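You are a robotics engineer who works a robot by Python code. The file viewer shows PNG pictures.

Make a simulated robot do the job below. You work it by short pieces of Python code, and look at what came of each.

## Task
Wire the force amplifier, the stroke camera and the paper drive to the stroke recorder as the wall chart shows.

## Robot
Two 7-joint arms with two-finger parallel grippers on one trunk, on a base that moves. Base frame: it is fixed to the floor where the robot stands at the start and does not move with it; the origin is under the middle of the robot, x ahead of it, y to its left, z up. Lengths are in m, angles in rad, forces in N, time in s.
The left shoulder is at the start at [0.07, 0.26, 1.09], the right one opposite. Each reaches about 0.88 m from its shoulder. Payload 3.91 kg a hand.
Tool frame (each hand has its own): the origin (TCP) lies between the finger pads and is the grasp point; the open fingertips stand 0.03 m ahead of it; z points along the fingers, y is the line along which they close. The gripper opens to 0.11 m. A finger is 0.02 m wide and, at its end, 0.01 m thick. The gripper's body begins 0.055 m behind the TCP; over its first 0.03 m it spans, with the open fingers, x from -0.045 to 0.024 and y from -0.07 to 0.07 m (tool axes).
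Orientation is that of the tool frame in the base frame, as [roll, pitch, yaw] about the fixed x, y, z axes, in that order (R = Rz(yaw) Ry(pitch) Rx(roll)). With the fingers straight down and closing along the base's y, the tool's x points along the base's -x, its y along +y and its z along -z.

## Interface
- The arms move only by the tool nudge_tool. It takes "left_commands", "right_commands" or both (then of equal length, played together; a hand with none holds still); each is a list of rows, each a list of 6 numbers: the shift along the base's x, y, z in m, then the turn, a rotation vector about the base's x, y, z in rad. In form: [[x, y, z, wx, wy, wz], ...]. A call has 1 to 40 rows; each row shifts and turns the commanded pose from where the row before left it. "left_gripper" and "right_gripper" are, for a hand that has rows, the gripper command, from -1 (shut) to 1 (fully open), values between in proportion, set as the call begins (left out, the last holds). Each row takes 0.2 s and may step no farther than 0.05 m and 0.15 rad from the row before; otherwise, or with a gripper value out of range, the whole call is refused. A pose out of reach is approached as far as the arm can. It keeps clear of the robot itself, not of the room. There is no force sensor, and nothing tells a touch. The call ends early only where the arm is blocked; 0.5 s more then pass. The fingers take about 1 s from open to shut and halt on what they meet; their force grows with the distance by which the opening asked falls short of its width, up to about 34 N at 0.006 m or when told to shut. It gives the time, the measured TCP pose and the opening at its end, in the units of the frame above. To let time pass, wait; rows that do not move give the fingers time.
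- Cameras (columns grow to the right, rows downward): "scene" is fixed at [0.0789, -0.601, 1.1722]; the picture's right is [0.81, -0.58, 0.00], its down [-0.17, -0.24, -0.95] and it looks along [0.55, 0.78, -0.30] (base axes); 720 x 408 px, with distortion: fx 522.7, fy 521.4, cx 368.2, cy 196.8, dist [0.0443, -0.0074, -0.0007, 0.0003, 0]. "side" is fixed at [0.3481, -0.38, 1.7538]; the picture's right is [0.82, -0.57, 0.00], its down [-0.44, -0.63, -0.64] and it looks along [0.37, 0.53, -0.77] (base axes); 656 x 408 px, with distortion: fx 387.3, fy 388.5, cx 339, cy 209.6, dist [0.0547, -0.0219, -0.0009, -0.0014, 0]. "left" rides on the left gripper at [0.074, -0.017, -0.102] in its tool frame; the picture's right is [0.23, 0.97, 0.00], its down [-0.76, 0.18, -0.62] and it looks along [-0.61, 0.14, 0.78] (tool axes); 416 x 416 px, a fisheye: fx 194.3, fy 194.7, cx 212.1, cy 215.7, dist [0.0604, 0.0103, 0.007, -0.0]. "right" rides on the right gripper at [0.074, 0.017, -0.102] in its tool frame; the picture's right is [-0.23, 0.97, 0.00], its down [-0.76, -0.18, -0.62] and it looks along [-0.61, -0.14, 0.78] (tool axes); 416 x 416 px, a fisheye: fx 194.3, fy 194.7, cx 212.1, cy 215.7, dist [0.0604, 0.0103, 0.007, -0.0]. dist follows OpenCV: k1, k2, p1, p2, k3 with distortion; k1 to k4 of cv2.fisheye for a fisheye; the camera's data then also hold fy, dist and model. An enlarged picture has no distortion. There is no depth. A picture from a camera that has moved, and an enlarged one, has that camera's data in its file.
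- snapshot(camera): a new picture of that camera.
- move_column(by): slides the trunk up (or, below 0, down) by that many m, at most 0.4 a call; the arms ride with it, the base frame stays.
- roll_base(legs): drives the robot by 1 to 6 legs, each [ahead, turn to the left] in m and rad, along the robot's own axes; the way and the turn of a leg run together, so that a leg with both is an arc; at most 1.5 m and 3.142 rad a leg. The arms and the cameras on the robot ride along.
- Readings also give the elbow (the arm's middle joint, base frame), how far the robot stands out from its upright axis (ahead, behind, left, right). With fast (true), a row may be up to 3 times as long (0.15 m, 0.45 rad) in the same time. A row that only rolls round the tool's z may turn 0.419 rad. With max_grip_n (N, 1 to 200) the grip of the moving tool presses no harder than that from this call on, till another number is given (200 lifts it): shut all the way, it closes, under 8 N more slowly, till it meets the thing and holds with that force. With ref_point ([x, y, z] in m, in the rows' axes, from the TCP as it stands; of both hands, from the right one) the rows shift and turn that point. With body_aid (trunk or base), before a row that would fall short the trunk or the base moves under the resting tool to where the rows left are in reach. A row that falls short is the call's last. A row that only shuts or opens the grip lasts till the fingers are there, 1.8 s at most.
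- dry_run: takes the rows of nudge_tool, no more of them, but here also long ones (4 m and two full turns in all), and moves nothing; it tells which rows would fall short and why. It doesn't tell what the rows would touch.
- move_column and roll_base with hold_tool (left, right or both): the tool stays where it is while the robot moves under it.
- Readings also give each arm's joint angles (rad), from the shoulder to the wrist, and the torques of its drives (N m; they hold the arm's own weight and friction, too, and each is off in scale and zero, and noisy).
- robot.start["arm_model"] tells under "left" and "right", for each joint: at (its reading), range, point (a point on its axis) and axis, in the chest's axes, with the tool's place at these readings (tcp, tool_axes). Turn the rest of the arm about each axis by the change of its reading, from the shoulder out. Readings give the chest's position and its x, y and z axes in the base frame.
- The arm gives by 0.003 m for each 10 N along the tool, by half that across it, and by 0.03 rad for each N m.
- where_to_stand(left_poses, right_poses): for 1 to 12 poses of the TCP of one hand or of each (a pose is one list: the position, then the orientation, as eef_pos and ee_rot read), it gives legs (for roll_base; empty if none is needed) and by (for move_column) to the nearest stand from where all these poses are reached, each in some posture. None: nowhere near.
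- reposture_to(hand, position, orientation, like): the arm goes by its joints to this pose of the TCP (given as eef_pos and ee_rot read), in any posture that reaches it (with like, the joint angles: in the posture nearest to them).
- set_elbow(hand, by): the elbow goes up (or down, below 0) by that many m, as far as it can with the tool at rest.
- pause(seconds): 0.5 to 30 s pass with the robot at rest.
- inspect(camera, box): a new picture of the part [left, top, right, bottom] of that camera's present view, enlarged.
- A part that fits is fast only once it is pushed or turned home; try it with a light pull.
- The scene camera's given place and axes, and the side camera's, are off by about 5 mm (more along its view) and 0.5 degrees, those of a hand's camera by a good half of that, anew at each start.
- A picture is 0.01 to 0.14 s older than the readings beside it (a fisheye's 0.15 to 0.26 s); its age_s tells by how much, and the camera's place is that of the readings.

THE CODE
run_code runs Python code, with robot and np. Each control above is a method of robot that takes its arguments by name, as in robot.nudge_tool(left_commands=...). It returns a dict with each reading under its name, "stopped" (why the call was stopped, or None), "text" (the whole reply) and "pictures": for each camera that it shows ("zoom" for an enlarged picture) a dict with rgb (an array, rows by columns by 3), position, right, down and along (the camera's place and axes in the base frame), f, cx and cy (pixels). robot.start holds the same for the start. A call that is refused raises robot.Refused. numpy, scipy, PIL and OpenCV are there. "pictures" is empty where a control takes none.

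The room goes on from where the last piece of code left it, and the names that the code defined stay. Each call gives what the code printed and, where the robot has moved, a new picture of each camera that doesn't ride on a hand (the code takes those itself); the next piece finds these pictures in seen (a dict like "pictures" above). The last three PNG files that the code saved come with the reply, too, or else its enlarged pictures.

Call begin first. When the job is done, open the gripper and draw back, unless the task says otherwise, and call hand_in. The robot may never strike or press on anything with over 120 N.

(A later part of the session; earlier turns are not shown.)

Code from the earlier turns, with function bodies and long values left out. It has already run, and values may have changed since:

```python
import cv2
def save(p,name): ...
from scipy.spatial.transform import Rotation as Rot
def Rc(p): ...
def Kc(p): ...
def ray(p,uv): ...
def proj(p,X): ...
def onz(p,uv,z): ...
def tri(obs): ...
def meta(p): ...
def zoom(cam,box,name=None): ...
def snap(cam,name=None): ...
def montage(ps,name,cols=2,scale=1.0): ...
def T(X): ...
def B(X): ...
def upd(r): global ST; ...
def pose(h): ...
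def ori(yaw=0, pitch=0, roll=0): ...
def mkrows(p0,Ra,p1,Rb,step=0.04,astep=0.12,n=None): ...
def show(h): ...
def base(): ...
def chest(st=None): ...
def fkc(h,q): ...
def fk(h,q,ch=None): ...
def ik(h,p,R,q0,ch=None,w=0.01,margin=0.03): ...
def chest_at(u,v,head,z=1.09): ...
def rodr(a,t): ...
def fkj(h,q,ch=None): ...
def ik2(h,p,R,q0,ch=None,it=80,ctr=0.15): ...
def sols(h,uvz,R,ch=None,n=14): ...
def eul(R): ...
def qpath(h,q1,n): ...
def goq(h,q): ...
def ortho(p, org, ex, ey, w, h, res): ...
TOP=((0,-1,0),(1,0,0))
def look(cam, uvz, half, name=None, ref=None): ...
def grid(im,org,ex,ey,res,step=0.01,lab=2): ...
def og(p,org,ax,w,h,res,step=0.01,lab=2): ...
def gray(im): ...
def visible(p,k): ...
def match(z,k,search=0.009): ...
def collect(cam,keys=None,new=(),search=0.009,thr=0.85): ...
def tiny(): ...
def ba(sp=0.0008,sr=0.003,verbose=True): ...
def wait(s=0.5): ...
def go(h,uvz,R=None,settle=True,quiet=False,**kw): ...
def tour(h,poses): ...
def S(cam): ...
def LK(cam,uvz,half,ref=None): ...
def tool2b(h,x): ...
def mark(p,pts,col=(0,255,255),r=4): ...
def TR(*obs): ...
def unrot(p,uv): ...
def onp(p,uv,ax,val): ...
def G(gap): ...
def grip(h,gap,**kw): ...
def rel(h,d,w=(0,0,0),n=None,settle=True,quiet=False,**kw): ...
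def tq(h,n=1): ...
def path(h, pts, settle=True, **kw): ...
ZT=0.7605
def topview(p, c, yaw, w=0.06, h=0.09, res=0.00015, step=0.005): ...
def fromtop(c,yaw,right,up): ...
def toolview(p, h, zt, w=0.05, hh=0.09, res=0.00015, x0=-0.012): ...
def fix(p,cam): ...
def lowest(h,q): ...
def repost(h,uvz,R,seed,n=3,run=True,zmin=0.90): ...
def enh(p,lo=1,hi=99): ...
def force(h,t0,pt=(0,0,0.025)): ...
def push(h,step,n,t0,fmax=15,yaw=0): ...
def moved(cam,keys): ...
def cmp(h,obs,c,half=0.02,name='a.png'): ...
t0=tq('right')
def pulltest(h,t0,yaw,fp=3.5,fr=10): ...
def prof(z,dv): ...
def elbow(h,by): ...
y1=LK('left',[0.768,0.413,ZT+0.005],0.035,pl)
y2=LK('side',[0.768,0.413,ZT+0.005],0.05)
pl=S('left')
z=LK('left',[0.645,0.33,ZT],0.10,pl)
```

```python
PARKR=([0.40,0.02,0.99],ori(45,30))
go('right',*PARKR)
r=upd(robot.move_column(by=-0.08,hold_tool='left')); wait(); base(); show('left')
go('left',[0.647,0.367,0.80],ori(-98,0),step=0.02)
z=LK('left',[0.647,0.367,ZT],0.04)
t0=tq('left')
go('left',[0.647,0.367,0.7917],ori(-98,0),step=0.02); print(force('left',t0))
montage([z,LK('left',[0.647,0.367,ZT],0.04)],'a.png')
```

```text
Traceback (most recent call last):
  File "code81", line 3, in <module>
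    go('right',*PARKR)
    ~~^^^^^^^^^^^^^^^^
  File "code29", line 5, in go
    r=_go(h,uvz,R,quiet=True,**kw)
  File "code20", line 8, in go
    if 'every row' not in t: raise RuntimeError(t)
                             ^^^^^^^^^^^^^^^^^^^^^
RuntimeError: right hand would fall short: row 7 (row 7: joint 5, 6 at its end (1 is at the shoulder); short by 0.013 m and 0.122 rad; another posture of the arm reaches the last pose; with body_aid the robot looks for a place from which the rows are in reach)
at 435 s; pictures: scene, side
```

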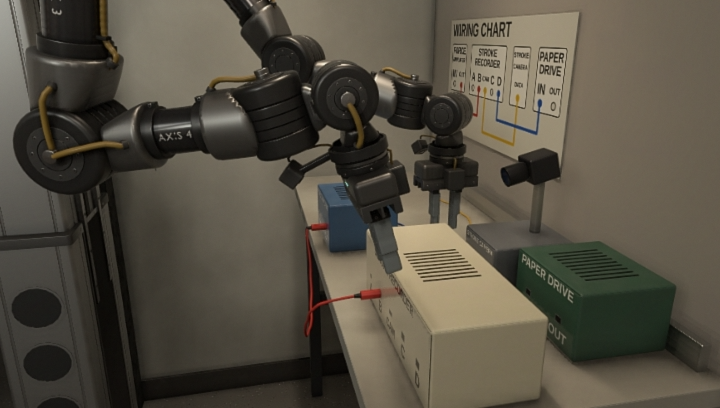

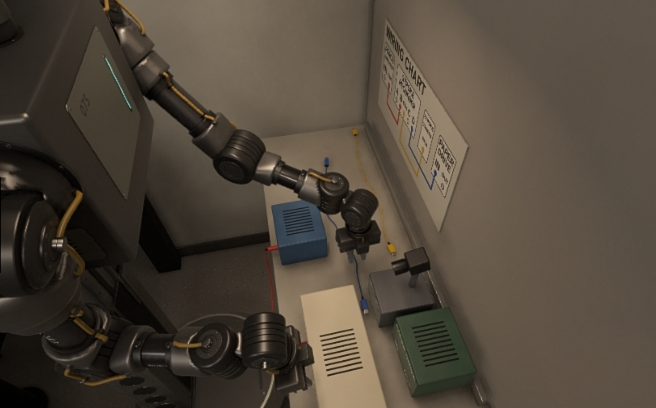

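```python
elbow('right',0.05)
if not go('right',*PARKR,dry=True): elbow('right',0.05)
go('right',*PARKR)
r=upd(robot.move_column(by=-0.08,hold_tool='left')); wait(); base(); show('left')
go('left',[0.647,0.367,0.80],ori(-98,0),step=0.02)
z=LK('left',[0.647,0.367,ZT],0.04)
t0=tq('left')
go('left',[0.647,0.367,0.7917],ori(-98,0),step=0.02); print(force('left',t0))
montage([z,LK('left',[0.647,0.367,ZT],0.04)],'a.png')
```

```text
right uvz [0.4516 0.0604 0.9273] zyx [-0.1623 -0.1436 14.897 ] gap 0.0297 q [-0.077, 0.426, -0.663, 2.115, 1.382, -1.674, -0.609] elbow [ 0.1748 -0.054   1.0679] t 437.4
right [0.4, 0.02, 0.99] right hand would fall short: row 7 (row 7: joint 5, 6 at its end (1 is at the shoulder); short by 0.013 m and 0.122 rad; another posture of the arm reaches the last pose; with body_aid the robot looks for a place from which the rows are in reach)
right uvz [0.4515 0.0606 0.9275] zyx [-0.1623 -0.1436 14.897 ] gap 0.0297 q [-0.077, 0.426, -0.663, 2.115, 1.382, -1.674, -0.607] elbow [ 0.1748 -0.054   1.0679] t 438.5
Traceback (most recent call last):
  File "code82", line 4, in <module>
    go('right',*PARKR)
    ~~^^^^^^^^^^^^^^^^
  File "code29", line 5, in go
    r=_go(h,uvz,R,quiet=True,**kw)
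  File "code20", line 8, in go
    if 'every row' not in t: raise RuntimeError(t)
                             ^^^^^^^^^^^^^^^^^^^^^
RuntimeError: right hand would fall short: row 7 (row 7: joint 5, 6 at its end (1 is at the shoulder); short by 0.013 m and 0.122 rad; another posture of the arm reaches the last pose; with body_aid the robot looks for a place from which the rows are in reach)
at 438 s; pictures: scene, side
```

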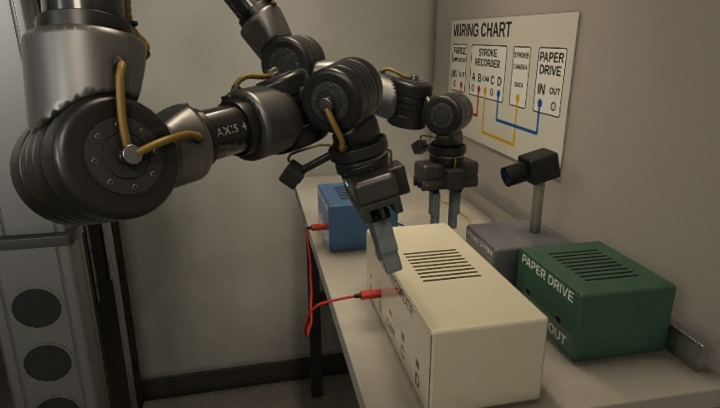

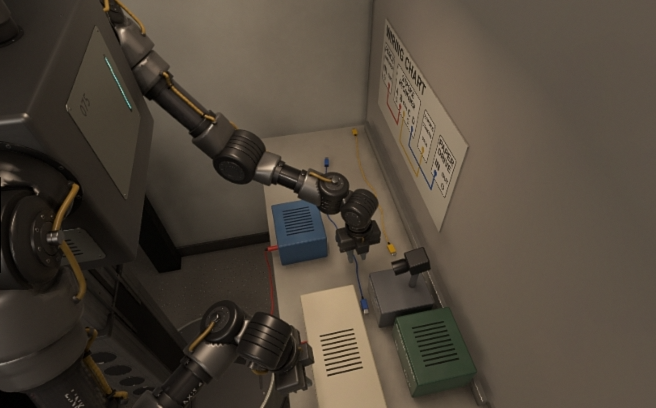

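```python
def tryg(h,cands,**kw):
    for t,R in cands:
        try: return go(h,t,R,**kw)
        except RuntimeError as e:
            if 'stopped' in str(e): raise
            print('no:',t,str(e)[:150])
    raise RuntimeError('none')
tryg('right',[([0.40,0.02,0.96],ori(0,22)),([0.41,0.04,0.95],ori(0,18)),([0.40,0.06,0.94],ori(0,15))])
r=upd(robot.move_column(by=-0.08,hold_tool='left')); wait(); base(); show('left')
go('left',[0.647,0.367,0.80],ori(-98,0),step=0.02)
z=LK('left',[0.647,0.367,ZT],0.04)
t0=tq('left')
go('left',[0.647,0.367,0.7917],ori(-98,0),step=0.02); print(force('left',t0))
montage([z,LK('left',[0.647,0.367,ZT],0.04)],'a.png')
```

```text
right uvz [0.3991 0.0198 0.9598] zyx [-0.119   0.2972 21.9446] gap 0.0297 q [-0.349, 0.305, -0.33, 2.353, 1.386, -1.566, -0.932] elbow [ 0.0812 -0.0182  1.0703] t 440.7
base uv [0.107  0.3462] head 0.4827586513586468 stands [0.599, 0.284, 0.328, 0.432] chest z 1.4168
left uvz [0.6444 0.3651 0.8496] zyx [-84.8073   0.034   -0.    ] gap 0.0264 q [0.532, -0.216, -0.415, 0.857, -0.246, -1.422, -0.777] elbow [0.3842 0.5115 1.1175] t 441.9
left uvz [0.6472 0.3656 0.7997] zyx [-98.1575  -0.2631   0.0573] gap 0.0264 q [0.658, -0.244, -0.475, 0.463, -0.272, -1.14, -0.951] elbow [0.4197 0.4981 1.1432] t 443.6
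left uvz [0.6471 0.3673 0.7926] zyx [-98.042    0.3204   0.1146] gap 0.0264 q [0.675, -0.255, -0.48, 0.394, -0.246, -1.084, -0.97] elbow [0.4197 0.4957 1.1509] t 444.9
[ 0.3386  0.0106 -0.0503]
at 445 s; pictures: scene, side, a.png
```

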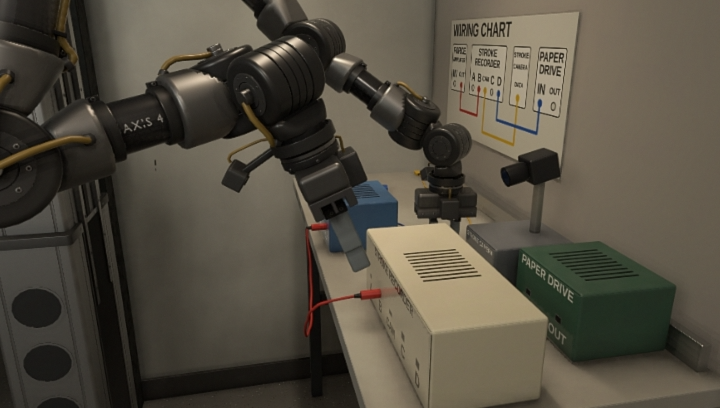

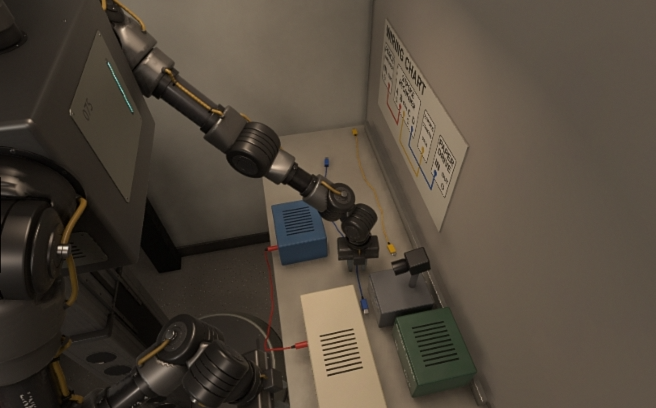

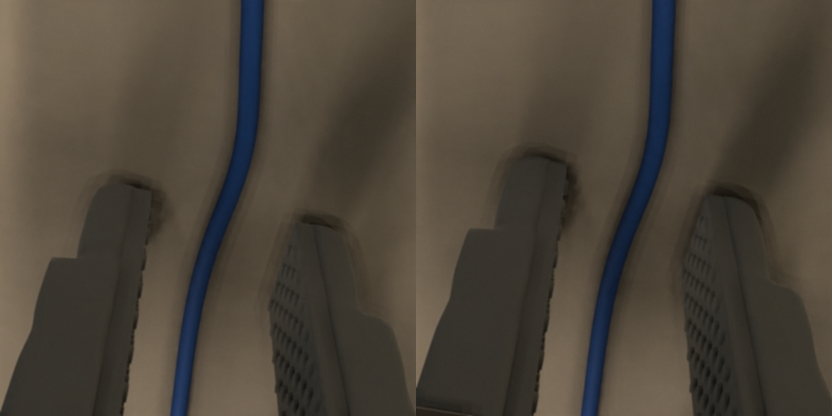

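```python
print(r['text'][-300:])
rel('left',[0,0,-0.0008],quiet=True)
grip('left',0,max_grip_n=15)
go('left',[0.645,0.378,0.828],ori(-92,0),step=0.01)
go('left',[0.635,0.483,0.828],ori(-90,0),step=0.012)
z2=LK('side',[0.64,0.45,ZT+0.01],0.2); pl=S('left')
montage([z2,pl],'a.png')
```

```text
ight_elbow: [0.0641, -0.0473, 1.0653]
trunk travel left (down, up): [-0.926, 0.014]
robot x, y, heading: [0.2338, 0.2769, -0.393]
stands out: [0.599, 0.284, 0.328, 0.432]
chest position: [0.2307, 0.2763, 1.4166]
chest axes: [[0.923, -0.3848, -0.0002], [0.3848, 0.923, 0.0002], [0.0001, -0.0003, 1.0]]
left gap 0.0032
left uvz [0.6442 0.3789 0.8272] zyx [-91.9692  -0.0913  -0.0573] gap 0.0036 q [0.553, -0.188, -0.431, 0.768, -0.33, -1.337, -0.827] elbow [0.3916 0.522  1.1178] t 450.0
left uvz [0.6356 0.4814 0.8292] zyx [-90.1356   0.0913   0.1146] gap 0.0036 q [0.421, -0.045, -0.239, 1.042, -0.483, -1.447, -0.862] elbow [0.354  0.579  1.0848] t 452.9
at 453 s; pictures: scene, side, a.png
```

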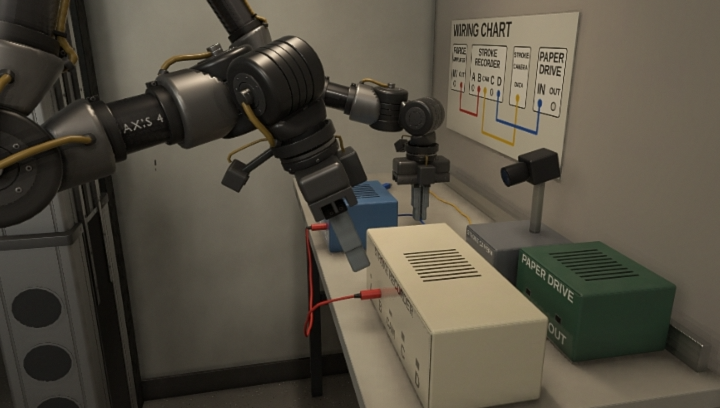

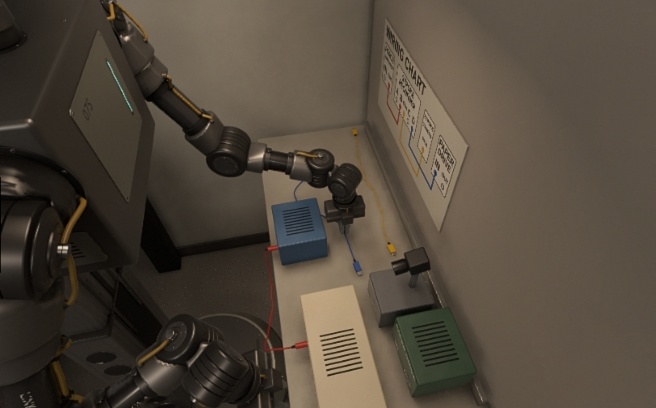

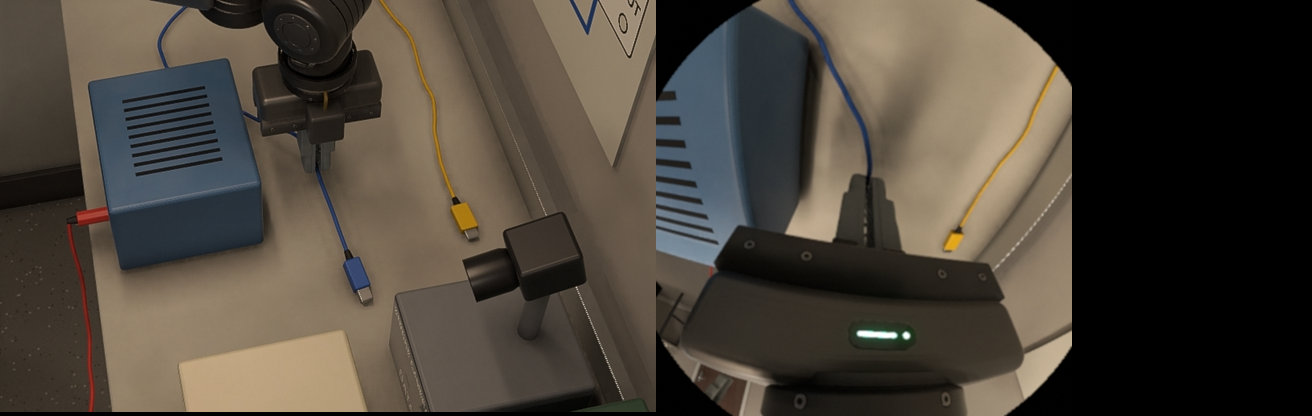

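```python
rel('left',[0,0.002,-0.008])
grip('left',0.02)
rel('left',[0,0,0.07],n=4)
tryg('left',[([0.60,0.66,0.95],ori(-45,20)),([0.62,0.66,0.94],ori(-60,15))])
z2=LK('side',[0.64,0.36,ZT+0.01],0.05)
montage([og(z2,[0.64,0.36,ZT+0.012],TOP,0.1,0.08,0.0002),LK('side',[0.6,0.6,ZT],0.3)],'a.png')
ch=chest()
for dz in [0,-0.05,-0.1]:
    print(dz,[(q.round(2),round(m,2)) for q,m in sols('right',[0.638,0.355,0.792],ori(-90,0),(ch[0]+[0,0,dz],ch[1]),12)[:3]])
```

```text
left uvz [0.6356 0.4847 0.8203] zyx [-90.1356   0.0913   0.1146] gap 0.0034 q [0.429, -0.038, -0.253, 1.005, -0.471, -1.414, -0.864] elbow [0.3576 0.5818 1.084 ] t 454.3
left gap 0.0191
left uvz [0.6347 0.4842 0.8904] zyx [-90.1356   0.0913   0.1146] gap 0.0191 q [0.391, -0.106, -0.096, 1.267, -0.571, -1.684, -0.881] elbow [0.3447 0.5614 1.0778] t 457.5
left uvz [0.5999 0.6598 0.9499] zyx [-44.9424  -0.1935  19.939 ] gap 0.0191 q [0.264, -0.19, 0.473, 1.754, 0.199, -1.796, -1.424] elbow [0.2957 0.5484 1.0638] t 460.8
0 [(array([ 0.69, -0.34, -0.42,  0.29, -0.05, -1.05,  2.16]), np.float64(0.06))]
-0.05 [(array([ 0.54, -0.26, -0.46,  0.78, -0.15, -1.38,  2.25]), np.float64(0.14)), (array([ 1.08, -0.35, -2.28,  0.41, -0.92,  0.24, -2.12]), np.float64(0.05))]
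-0.1 [(array([ 1.17, -0.21, -1.9 ,  0.71, -1.12, -0.08, -2.17]), np.float64(0.2)), (array([ 0.5 , -0.26, -0.44,  1.02, -0.09, -1.58,  2.18]), np.float64(0.14))]
at 461 s; pictures: scene, side, a.png
```

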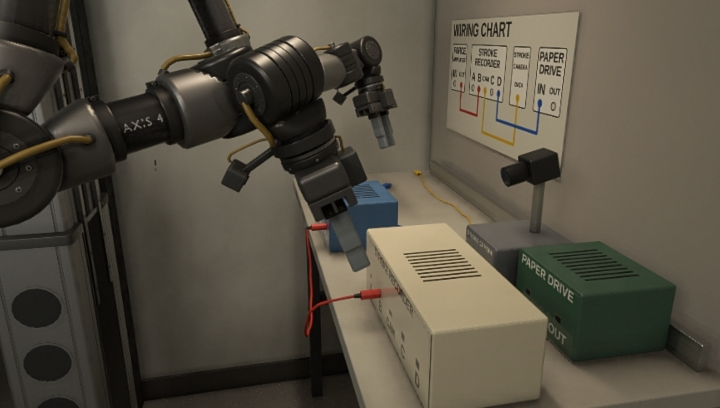

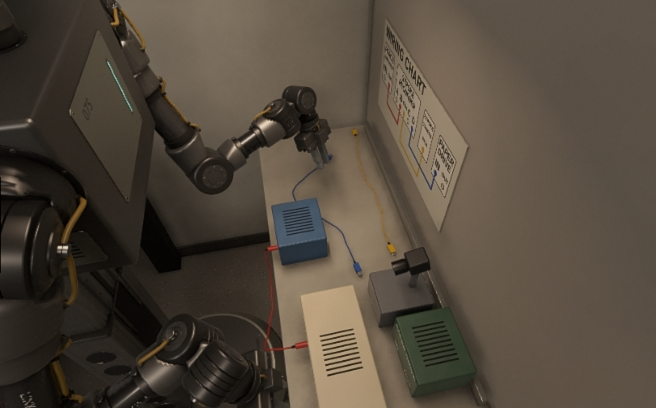

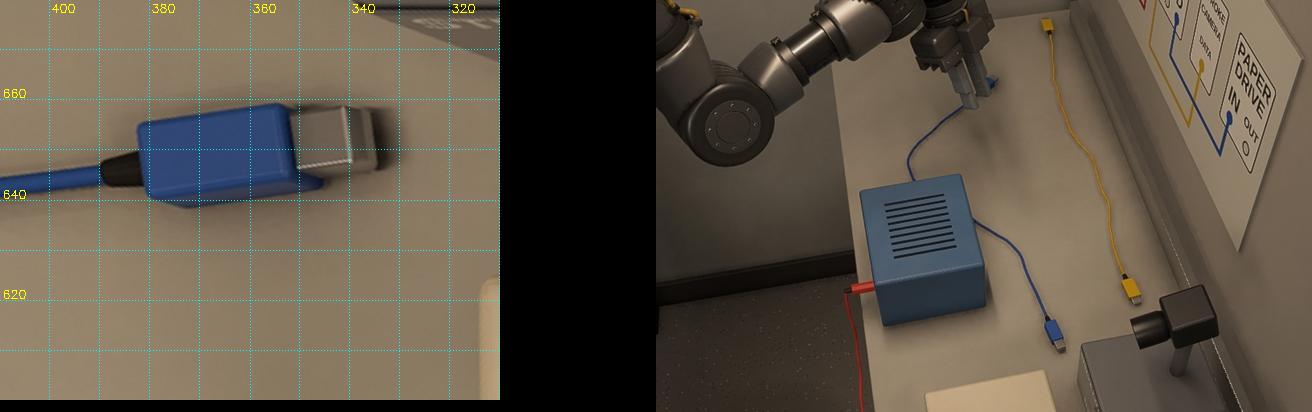

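```python
tryg('right',[([0.50,0.18,0.93],ori(-15,15))],grip=G(0.036))
tryg('right',[([0.61,0.345,0.91],ori(-60,3)),([0.61,0.345,0.91],ori(-45,8))])
go('right',[0.645,0.3675,0.865],ori(-81,0),step=0.02)
r=upd(robot.move_column(by=-0.07,hold_tool='right')); wait(); base()
go('right',[0.65,0.3675,0.825],ori(-81,0),step=0.02)
c=[0.650,0.3675,ZT+0.012]
z=LK('right',c,0.045)
montage([topview(z,c,-81,h=0.07),S('right')],'a.png',cols=2)
go('right',[0.65,0.3675,0.791],ori(-81,0),dry=True)
```

```text
right uvz [0.4986 0.1809 0.9301] zyx [-14.4297  -0.1434  15.1834] gap 0.0356 q [0.145, 0.358, -0.892, 2.012, 0.557, -1.745, 0.63] elbow [ 0.2456 -0.0227  1.0572] t 462.9
no: [0.61, 0.345, 0.91] right hand would fall short: row 7 (row 7: the arm would meet the robot's body; short by 0.023 m and 0.087 rad; another posture of the arm reaches the
OFF BY [-0.0025 -0.0084  0.0009]
right uvz [0.6075 0.3368 0.9109] zyx [-43.8765   0.147    8.3652] gap 0.0356 q [0.443, -0.162, -0.826, 1.25, 0.621, -1.695, 0.97] elbow [0.3499 0.1718 1.0899] t 465.8
right uvz [0.6447 0.3686 0.8645] zyx [-81.0266  -0.2058   0.2292] gap 0.0356 q [0.627, -0.251, -0.478, 0.737, -0.499, -1.382, 2.44] elbow [0.4077 0.1958 1.1381] t 469.5
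base uv [0.107  0.3462] head 0.4827586513586468 stands [0.6, 0.284, 0.42, 0.329] chest z 1.4116
right uvz [0.6498 0.3659 0.8241] zyx [-80.9683  -0.034   -0.2865] gap 0.0356 q [0.717, -0.279, -0.546, 0.454, -0.438, -1.164, 2.412] elbow [0.4321 0.206  1.1591] t 473.3
right [0.65, 0.3675, 0.791] right hand would fall short: row 1 (row 1: the arm would meet the robot's body; short by 0.03 m and 0.0 rad; the last pose is in reach with the trunk moved by -0.1 m; with body_aid the robot looks for a place from which the rows are in reach)
at 473 s; pictures: scene, side, a.png
```

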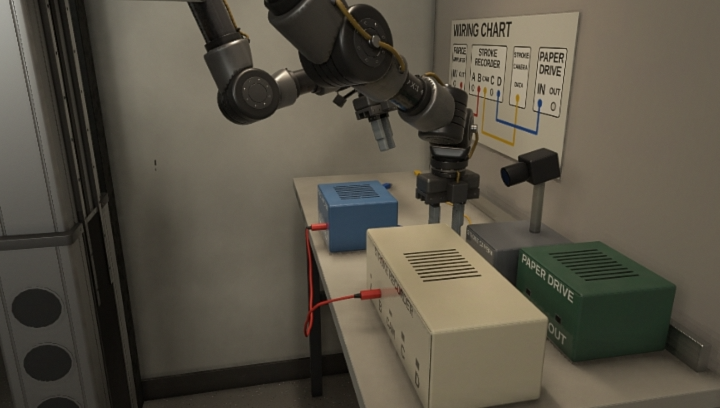

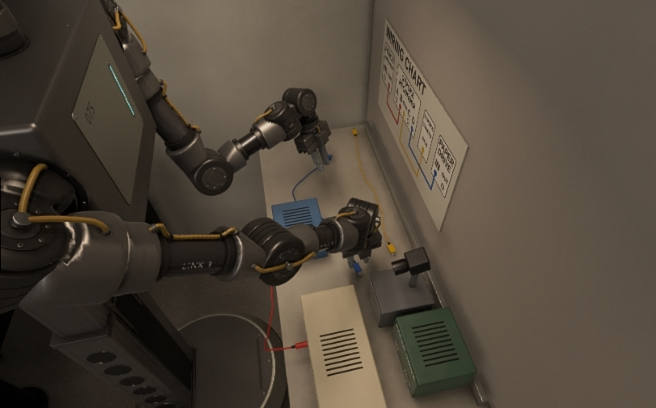

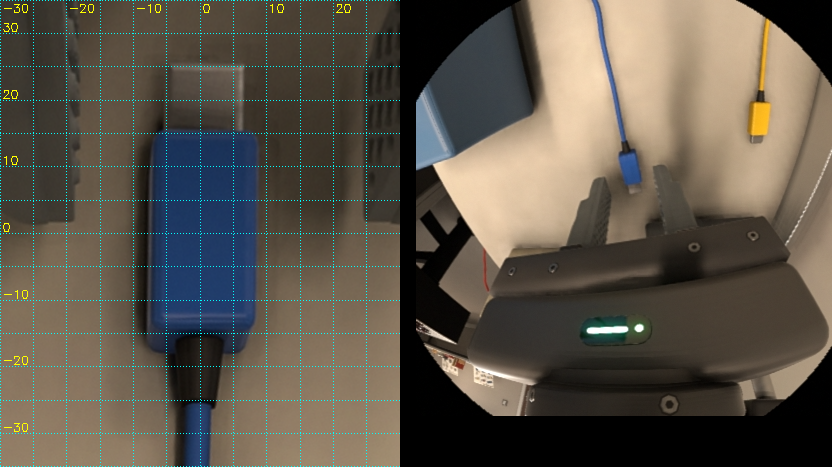

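```python
g=fromtop(c,-81,0.3,-1.0)
go('right',[g[0],g[1],0.875],ori(-82,0),step=0.02)
r=upd(robot.move_column(by=-0.06)); wait(); base(); show('right')
t0=tq('right')
go('right',[g[0],g[1],0.803],ori(-82,0),step=0.01); print(force('right',t0))
z=LK('right',c,0.045)
go('right',[g[0],g[1],0.7917],ori(-82,0),step=0.006); print(force('right',t0))
za=LK('right',tool2b('right',[-0.005,0,0.02]),0.035)
montage([topview(z,c,-81,h=0.07),toolview(za,'right',0.0185,hh=0.07,x0=-0.005)],'a.png',cols=2)
```

```text
right uvz [0.65   0.3686 0.8757] zyx [-82.0568   0.0913   0.1719] gap 0.0356 q [0.653, -0.248, -0.461, 0.759, -0.632, -1.415, 2.578] elbow [0.4193 0.1935 1.1367] t 475.0
base uv [0.107  0.3462] head 0.4827586513586468 stands [0.604, 0.284, 0.42, 0.329] chest z 1.3482
right uvz [0.649  0.368  0.8163] zyx [-82.057    0.0913   0.0573] gap 0.0356 q [0.653, -0.248, -0.461, 0.759, -0.637, -1.414, 2.581] elbow [0.4198 0.1922 1.0788] t 476.9
right uvz [0.649  0.3698 0.8022] zyx [-82.057    0.0913   0.0573] gap 0.0356 q [0.667, -0.248, -0.492, 0.696, -0.593, -1.356, 2.557] elbow [0.4213 0.1962 1.0809] t 478.3
[ 0.6374 -0.1095 -1.039 ]
right uvz [0.6505 0.3681 0.7912] zyx [-82.057    0.0913   0.0573] gap 0.0356 q [0.679, -0.251, -0.517, 0.637, -0.553, -1.304, 2.532] elbow [0.4235 0.1947 1.0831] t 480.0
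[ 0.2267 -0.2641  0.1282]
at 480 s; pictures: scene, side, a.png
```

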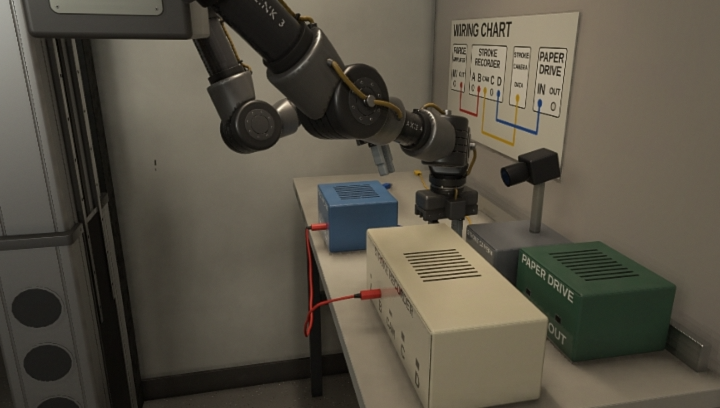

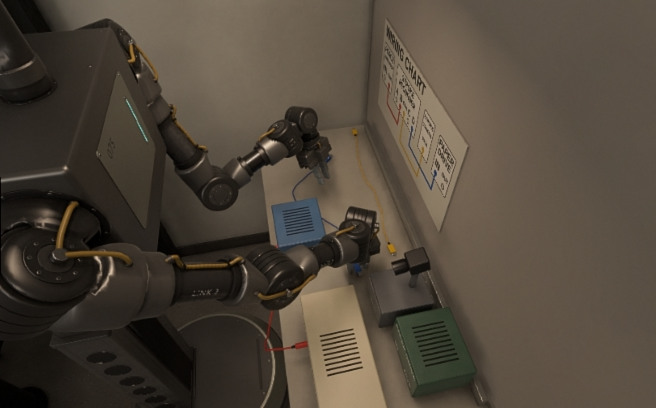

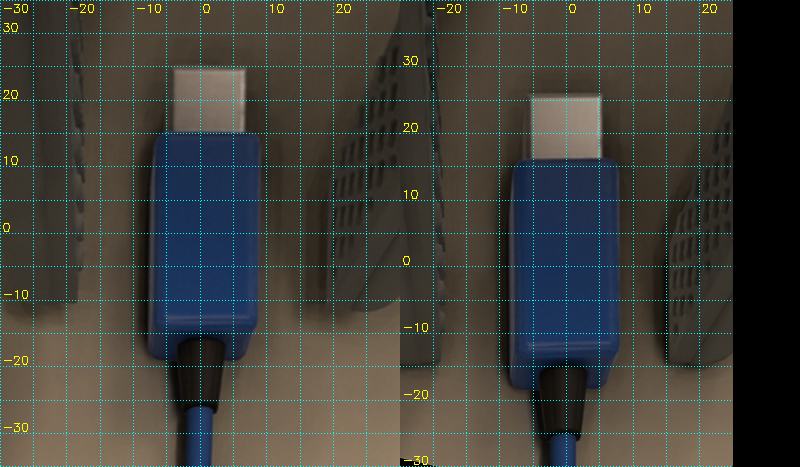

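```python
grip('right',0,max_grip_n=200)
za=LK('right',tool2b('right',[-0.005,0,0.02]),0.035)
rel('right',[0,0,0.04],n=4)
r=upd(robot.move_column(by=0.076)); wait(); base(); show('right')
zb=LK('right',tool2b('right',[-0.005,0,0.02]),0.035)
tryg('right',[([0.59,0.30,0.915],ori(-55,5)),([0.60,0.30,0.915],ori(-65,3))],step=0.02,astep=0.08)
tryg('right',[([0.59,0.16,0.915],ori(-20,8)),([0.59,0.16,0.915],ori(-30,10))],step=0.02,astep=0.08)
montage([toolview(za,'right',0.0185,hh=0.07,x0=-0.005),toolview(zb,'right',0.0185,hh=0.07,x0=-0.005),LK('side',[0.62,0.45,ZT],0.35)],'a.png',cols=3)
```

```text
right gap 0.0146
right uvz [0.6491 0.3677 0.8319] zyx [-81.6559   0.034    0.2865] gap 0.0146 q [0.634, -0.253, -0.414, 0.831, -0.66, -1.489, 2.569] elbow [0.4142 0.1922 1.0725] t 483.3
base uv [0.107  0.3462] head 0.4827586513586468 stands [0.605, 0.284, 0.42, 0.329] chest z 1.4258
right uvz [0.6503 0.3671 0.9075] zyx [-81.6565  -0.0913   0.2865] gap 0.0146 q [0.642, -0.251, -0.417, 0.82, -0.689, -1.48, 2.599] elbow [0.4162 0.1907 1.1542] t 485.4
no: [0.59, 0.3, 0.915] right hand would fall short: row 6 (row 6: the arm would meet the robot's body; short by 0.015 m and 0.087 rad; another posture of the arm reaches the
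no: [0.6, 0.3, 0.915] right hand would fall short: row 5 (row 5: the arm would meet the robot's body; short by 0.009 m and 0.035 rad; another posture of the arm reaches the
Traceback (most recent call last):
  File "code88", line 7, in <module>
    tryg('right',[([0.59,0.30,0.915],ori(-55,5)),([0.60,0.30,0.915],ori(-65,3))],step=0.02,astep=0.08)
    ~~~~^^^^^^^^^^^^^^^^^^^^^^^^^^^^^^^^^^^^^^^^^^^^^^^^^^^^^^^^^^^^^^^^^^^^^^^^^^^^^^^^^^^^^^^^^^^^^^
  File "code83", line 8, in tryg
    raise RuntimeError('none')
RuntimeError: none
at 485 s; pictures: scene, side, 1381_zoom.png, 1387_zoom.png
```

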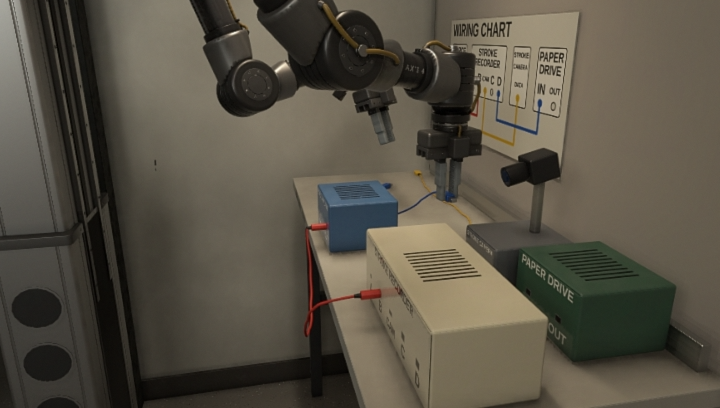

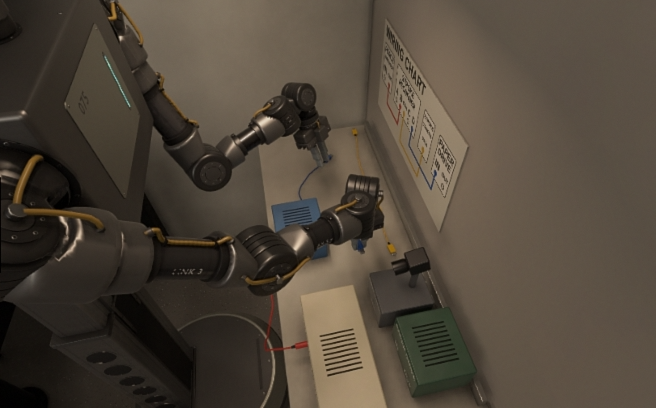

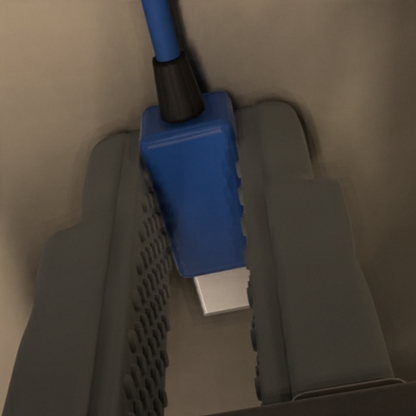

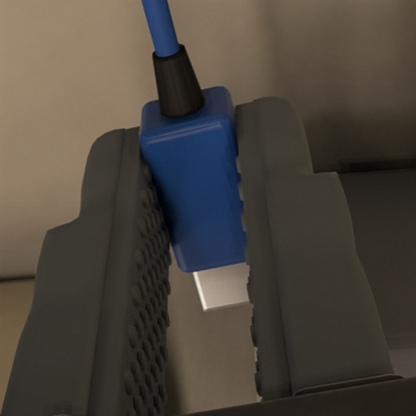

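```python
tryg('right',[([0.645,0.365,0.915],ori(-30,3)),([0.65,0.367,0.91],ori(-45,0))],step=0.02,astep=0.08)
elbow('right',0.025)
for t,R in [([0.59,0.30,0.915],ori(-15,8)),([0.59,0.16,0.915],ori(-5,10))]: go('right',t,R,dry=True)
tiny()
```

```text
right uvz [0.6439 0.366  0.9157] zyx [-30.1457   0.0339   2.4637] gap 0.0146 q [0.724, -0.215, -0.539, 0.764, -1.045, -1.377, 2.117] elbow [0.4373 0.1806 1.1711] t 488.8
right uvz [0.6448 0.3649 0.915 ] zyx [-30.1457   0.0339   2.4637] gap 0.0146 q [0.806, -0.202, -0.682, 0.684, -1.164, -1.225, 2.306] elbow [0.4552 0.1797 1.1903] t 490.1
right [0.59, 0.3, 0.915] every row is in reach
right [0.59, 0.16, 0.915] every row is in reach
at 490 s; pictures: scene, side, t.png
```

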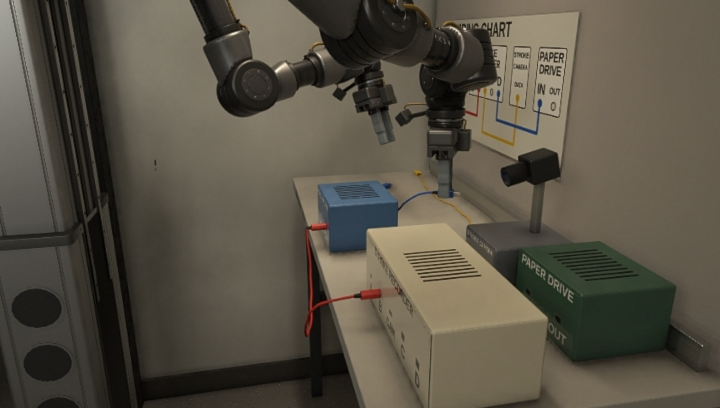

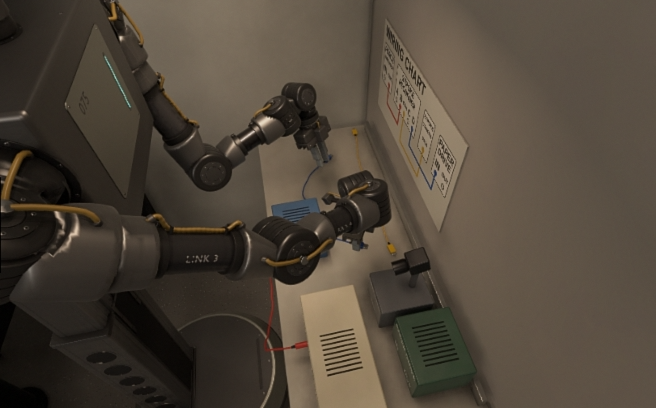

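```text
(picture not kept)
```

```python
zp=LK('side',[0.76,0.08,0.8625],0.09)
go('right',[0.59,0.30,0.915],ori(-15,8),step=0.02,astep=0.08)
go('right',[0.59,0.14,0.915],ori(-5,10),step=0.02,astep=0.08)
go('right',[0.645,0.12,0.91],ori(0,5),step=0.02,astep=0.08)
zc=LK('side',[0.72,0.24,0.8525],0.08)
montage([og(zp,[0.76,0.08,0.8625],TOP,0.19,0.17,0.0003),LK('side',[0.62,0.42,ZT],0.35)],'a.png',cols=2)
```

```text
right uvz [0.5898 0.3007 0.9147] zyx [-15.1406  -0.0336   8.4225] gap 0.0146 q [0.44, -0.159, -0.291, 1.236, -1.473, -1.669, 2.068] elbow [0.3591 0.1557 1.1011] t 492.3
right uvz [0.5881 0.1395 0.915 ] zyx [-4.7973  0.1464  9.7403] gap 0.0146 q [0.225, -0.112, 0.209, 1.593, -1.208, -1.714, 1.091] elbow [0.2891 0.1213 1.0637] t 495.1
right uvz [0.6457 0.1217 0.9096] zyx [-0.3139 -0.2051  4.9848] gap 0.0146 q [0.417, -0.023, 0.169, 1.286, -1.148, -1.66, 1.005] elbow [0.3542 0.0869 1.0906] t 497.1
at 497 s; pictures: scene, side, a.png
```

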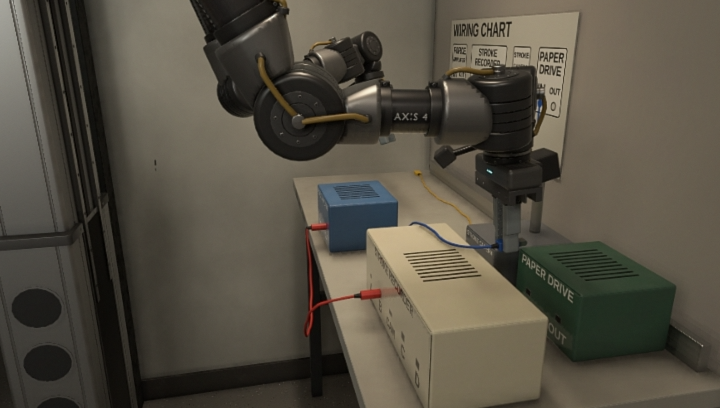

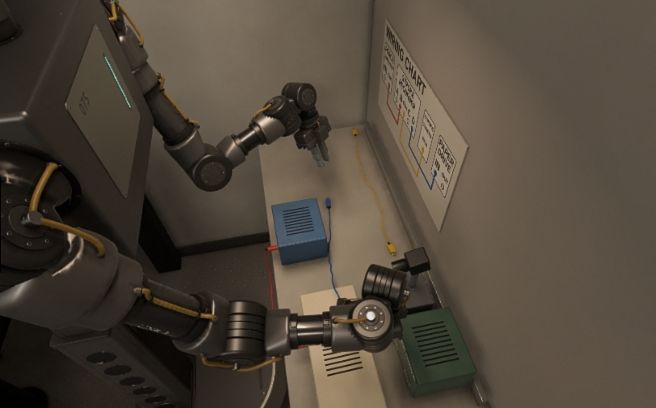

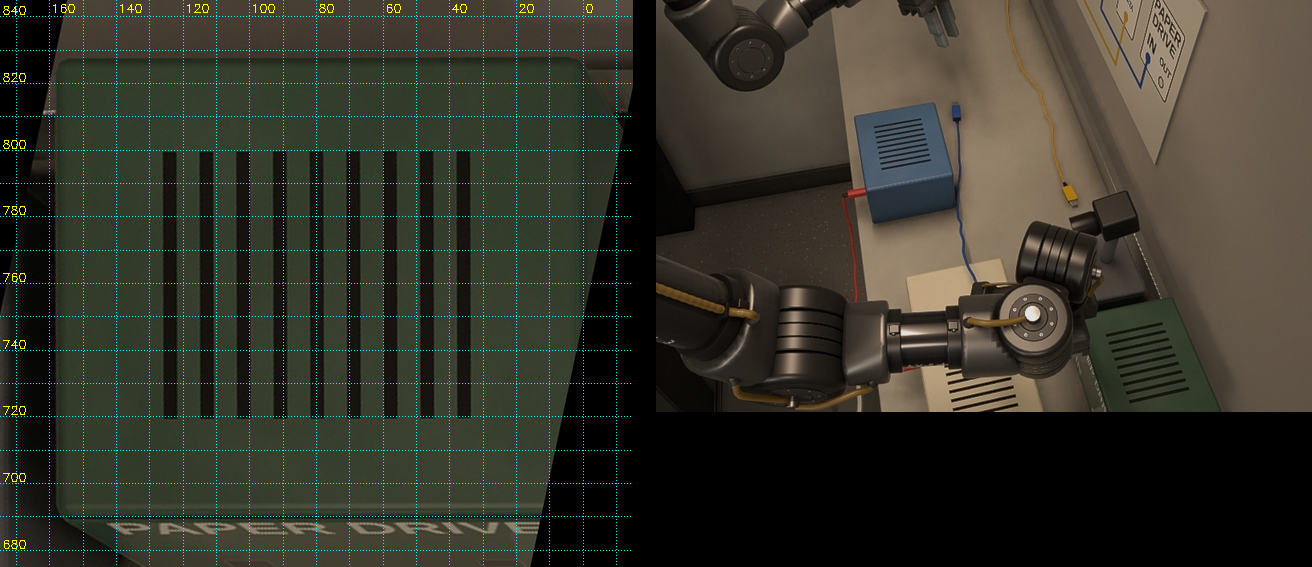

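```python
go('right',[0.652,0.12,0.875],ori(0,0),step=0.012); t0=tq('right')
go('right',[0.652,0.12,0.831],ori(0,0),step=0.008); print(force('right',t0))
sIN=np.array([0.6895,0.120,0.8062])
a,b=cmp('right','scene',sIN,0.022)
save(enh(b),'b.png')
```

```text
right uvz [0.6517 0.1185 0.8754] zyx [-0.0089  0.2058  0.1719] gap 0.0146 q [0.48, 0.054, 0.024, 1.07, -1.028, -1.525, 0.986] elbow [0.3764 0.0663 1.1039] t 498.9
right uvz [0.6517 0.1212 0.8318] zyx [-0.1822 -0.3777  0.1146] gap 0.0146 q [0.501, 0.115, -0.185, 0.92, -0.827, -1.323, 0.929] elbow [0.3849 0.0495 1.1075] t 501.2
[ 0.5417 -0.7241 -0.5917]
at 501 s; pictures: scene, side, a.png, b.png
```

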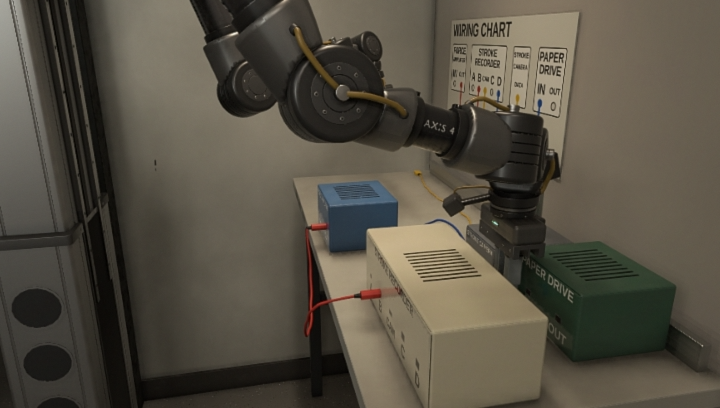

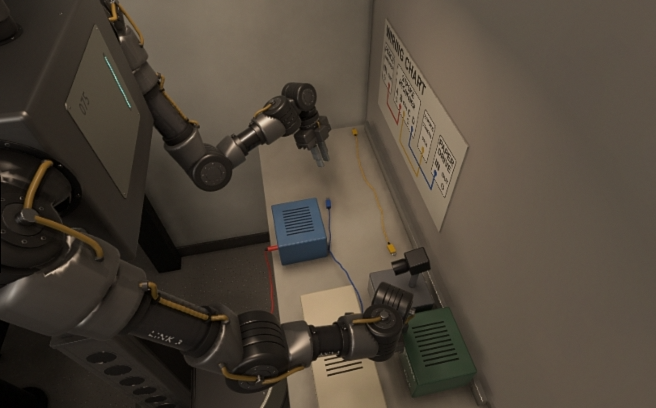

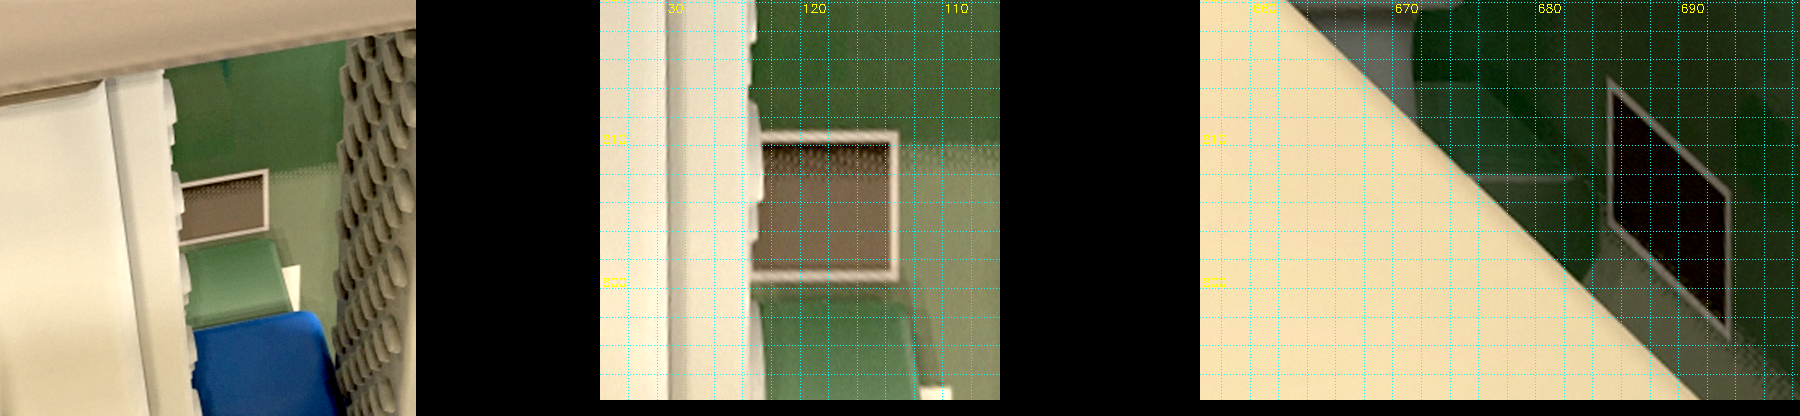

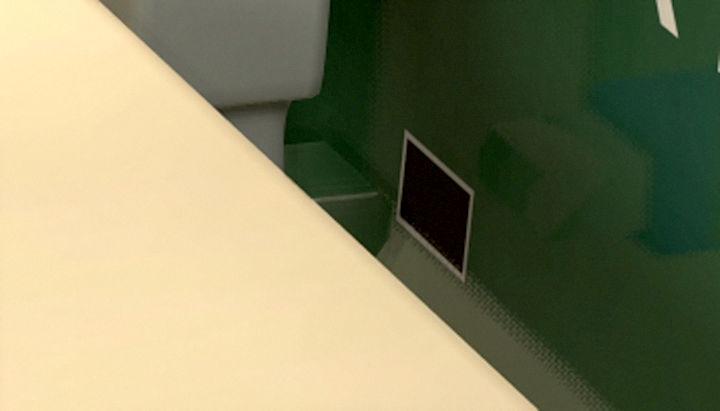

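```python
cs=TR((a,unrot(a,(269,170))),(b,(473,190))); cp=TR((a,unrot(a,(274,238))),(b,(383,191)))
print(cs,cp,(cp[0]-cs[0])*1000)
def big(p,s=2,rot=False):
    q=dict(p); im=cv2.resize(np.asarray(p['rgb']).astype(np.uint8),None,fx=s,fy=s,interpolation=cv2.INTER_CUBIC)
    q['rgb']=im; q['f']=p['f']*s; q['cx']=(p['cx']+.5)*s-.5; q['cy']=(p['cy']+.5)*s-.5
    if rot:
        H,W=im.shape[:2]; q['rgb']=np.ascontiguousarray(im[::-1,::-1]); q['cx']=W-1-q['cx']; q['cy']=H-1-q['cy']; q['right']=-np.array(p['right']); q['down']=-np.array(p['down'])
    return q
def crop(p,X,hw,hh=None):
    hh=hh or hw; u,v=proj(p,B(X)); H,W=p['rgb'].shape[:2]; x0=int(np.clip(u-hw,0,max(0,W-2*hw))); y0=int(np.clip(v-hh,0,max(0,H-2*hh)))
    q=dict(p); q['rgb']=np.ascontiguousarray(p['rgb'][y0:y0+2*hh,x0:x0+2*hw]); q['cx']=p['cx']-x0; q['cy']=p['cy']-y0; return q
def wire(p,c,w,h,L,col=(255,0,0),yaw=0):
    im=p['rgb']; c=np.array(c); Rz=Rot.from_euler('z',yaw,degrees=True).as_matrix()
    C=[c+Rz@[x,sy*w/2,sz*h/2] for x in(0,-L) for sy,sz in[(1,1),(-1,1),(-1,-1),(1,-1)]]
    uv=proj(p,np.array([B(x) for x in C]))
    for i,j in [(0,1),(1,2),(2,3),(3,0)]+([(0,4),(1,5),(2,6),(3,7)] if L>0 else []):
        n=max(2,int(np.linalg.norm(uv[i]-uv[j])/5))
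        for s in np.linspace(0,1,n):
            x,y=np.round(uv[i]*(1-s)+uv[j]*s).astype(int)
            if 0<=x<im.shape[1] and 0<=y<im.shape[0]: im[y,x]=col
    return p
def over(p,sock,d,w,h,so=(0.0142,0.0104),rot=False,s=2,hw=260):
    q=crop(big(p,s,rot),np.array(sock)-[0.005,0,0],hw); q=enh(q,0.5,90 if p['cam']=='scene' else 99)
    wire(q,sock,so[0],so[1],0,(0,255,255)); wire(q,np.array(sock)-[d,0,0],w,h,0.012,(255,0,255)); return q
sk=cs[0]+[0,0.0071,-0.0052]
montage([over(a,sk,cs[0][0]-cp[0][0],0.012,0.008,rot=True),over(b,sk,cs[0][0]-cp[0][0],0.012,0.008)],'a.png')
```

```text
(array([0.6893, 0.113 , 0.8109]), array([0.0209, 0.0209])) (array([0.68  , 0.1146, 0.811 ]), array([0.097, 0.097])) [-9.301   1.5753  0.0409]
at 501 s; pictures: a.png
```

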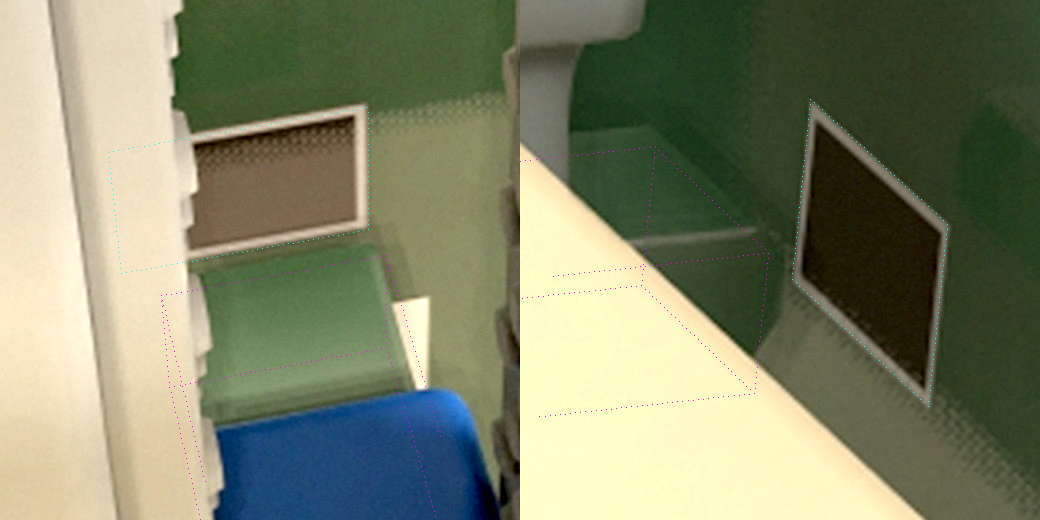

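```python
rel('right',[0.007,-0.0005,-0.0011],n=3)
a=LK('right',sIN,0.02); b=LK('scene',sIN-[0.005,0,0],0.02)
A=over(a,sk,0.0023,0.012,0.008,rot=True); Bq=over(b,sk,0.0023,0.012,0.008)
montage([A,Bq],'a.png')
```

```text
right uvz [0.6583 0.1205 0.8314] zyx [-0.1822 -0.3777  0.1146] gap 0.0146 q [0.527, 0.115, -0.202, 0.876, -0.801, -1.3, 0.911] elbow [0.3932 0.05   1.117 ] t 502.8
at 503 s; pictures: scene, side, a.png
```

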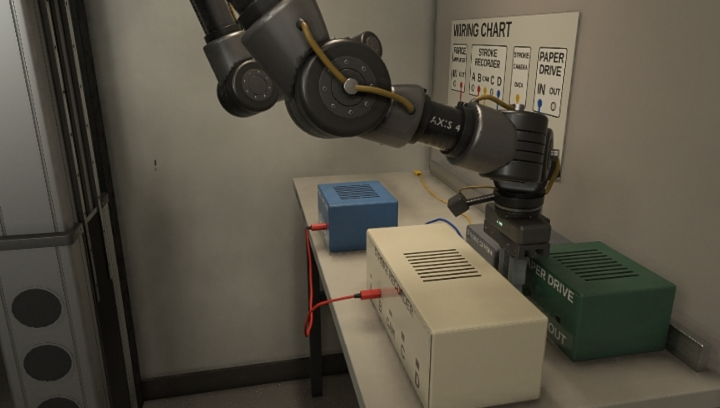

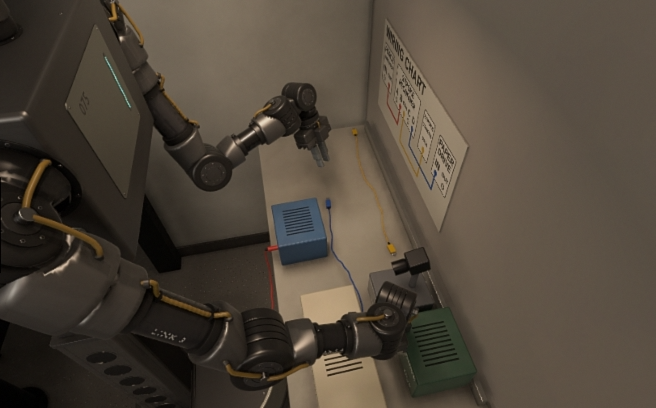

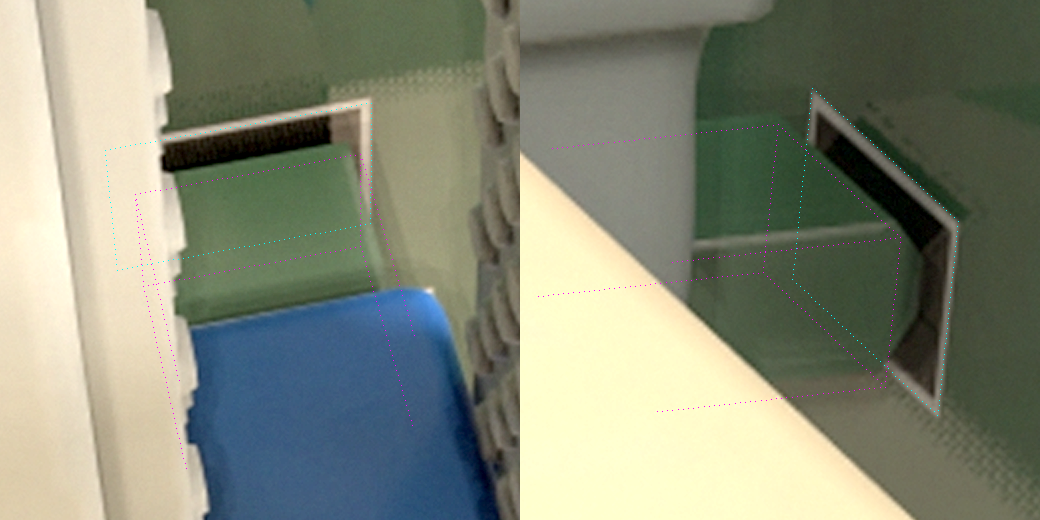

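```python
t0=tq('right')
rel('right',[0.001,0,-0.0005],n=2,quiet=True)
push('right',0.0015,9,t0,12,0)
a=LK('right',sIN,0.02); b=LK('scene',sIN-[0.005,0,0],0.02)
montage([over(a,sk,0.0,0.012,0.008,rot=True),over(b,sk,0.0,0.012,0.008)],'a.png')
```

```text
[661.8 119.4 828.7] F [0.2 0.2 0.7]
   [662.4 119.2 828.7] F [ 2.4  0.  -1.1]
   [663.3 118.7 828.6] F [ 3.4 -0.1 -0.8]
   [667.  119.9 829.5] F [ 3.5  0.5 -0. ]
   [667.  119.  830.5] F [ 4.4 -0.9 -0.9]
   [666.7 119.  829.4] F [ 6.9  0.7 -0.7]
   [667.2 119.1 829.4] F [ 8.5  0.6 -2.5]
   [668.3 119.3 830.4] F [ 9.8  0.5 -3.4]
   [669.2 119.3 829.4] F [11.9  0.1 -4.5]
at 515 s; pictures: scene, side, a.png
```

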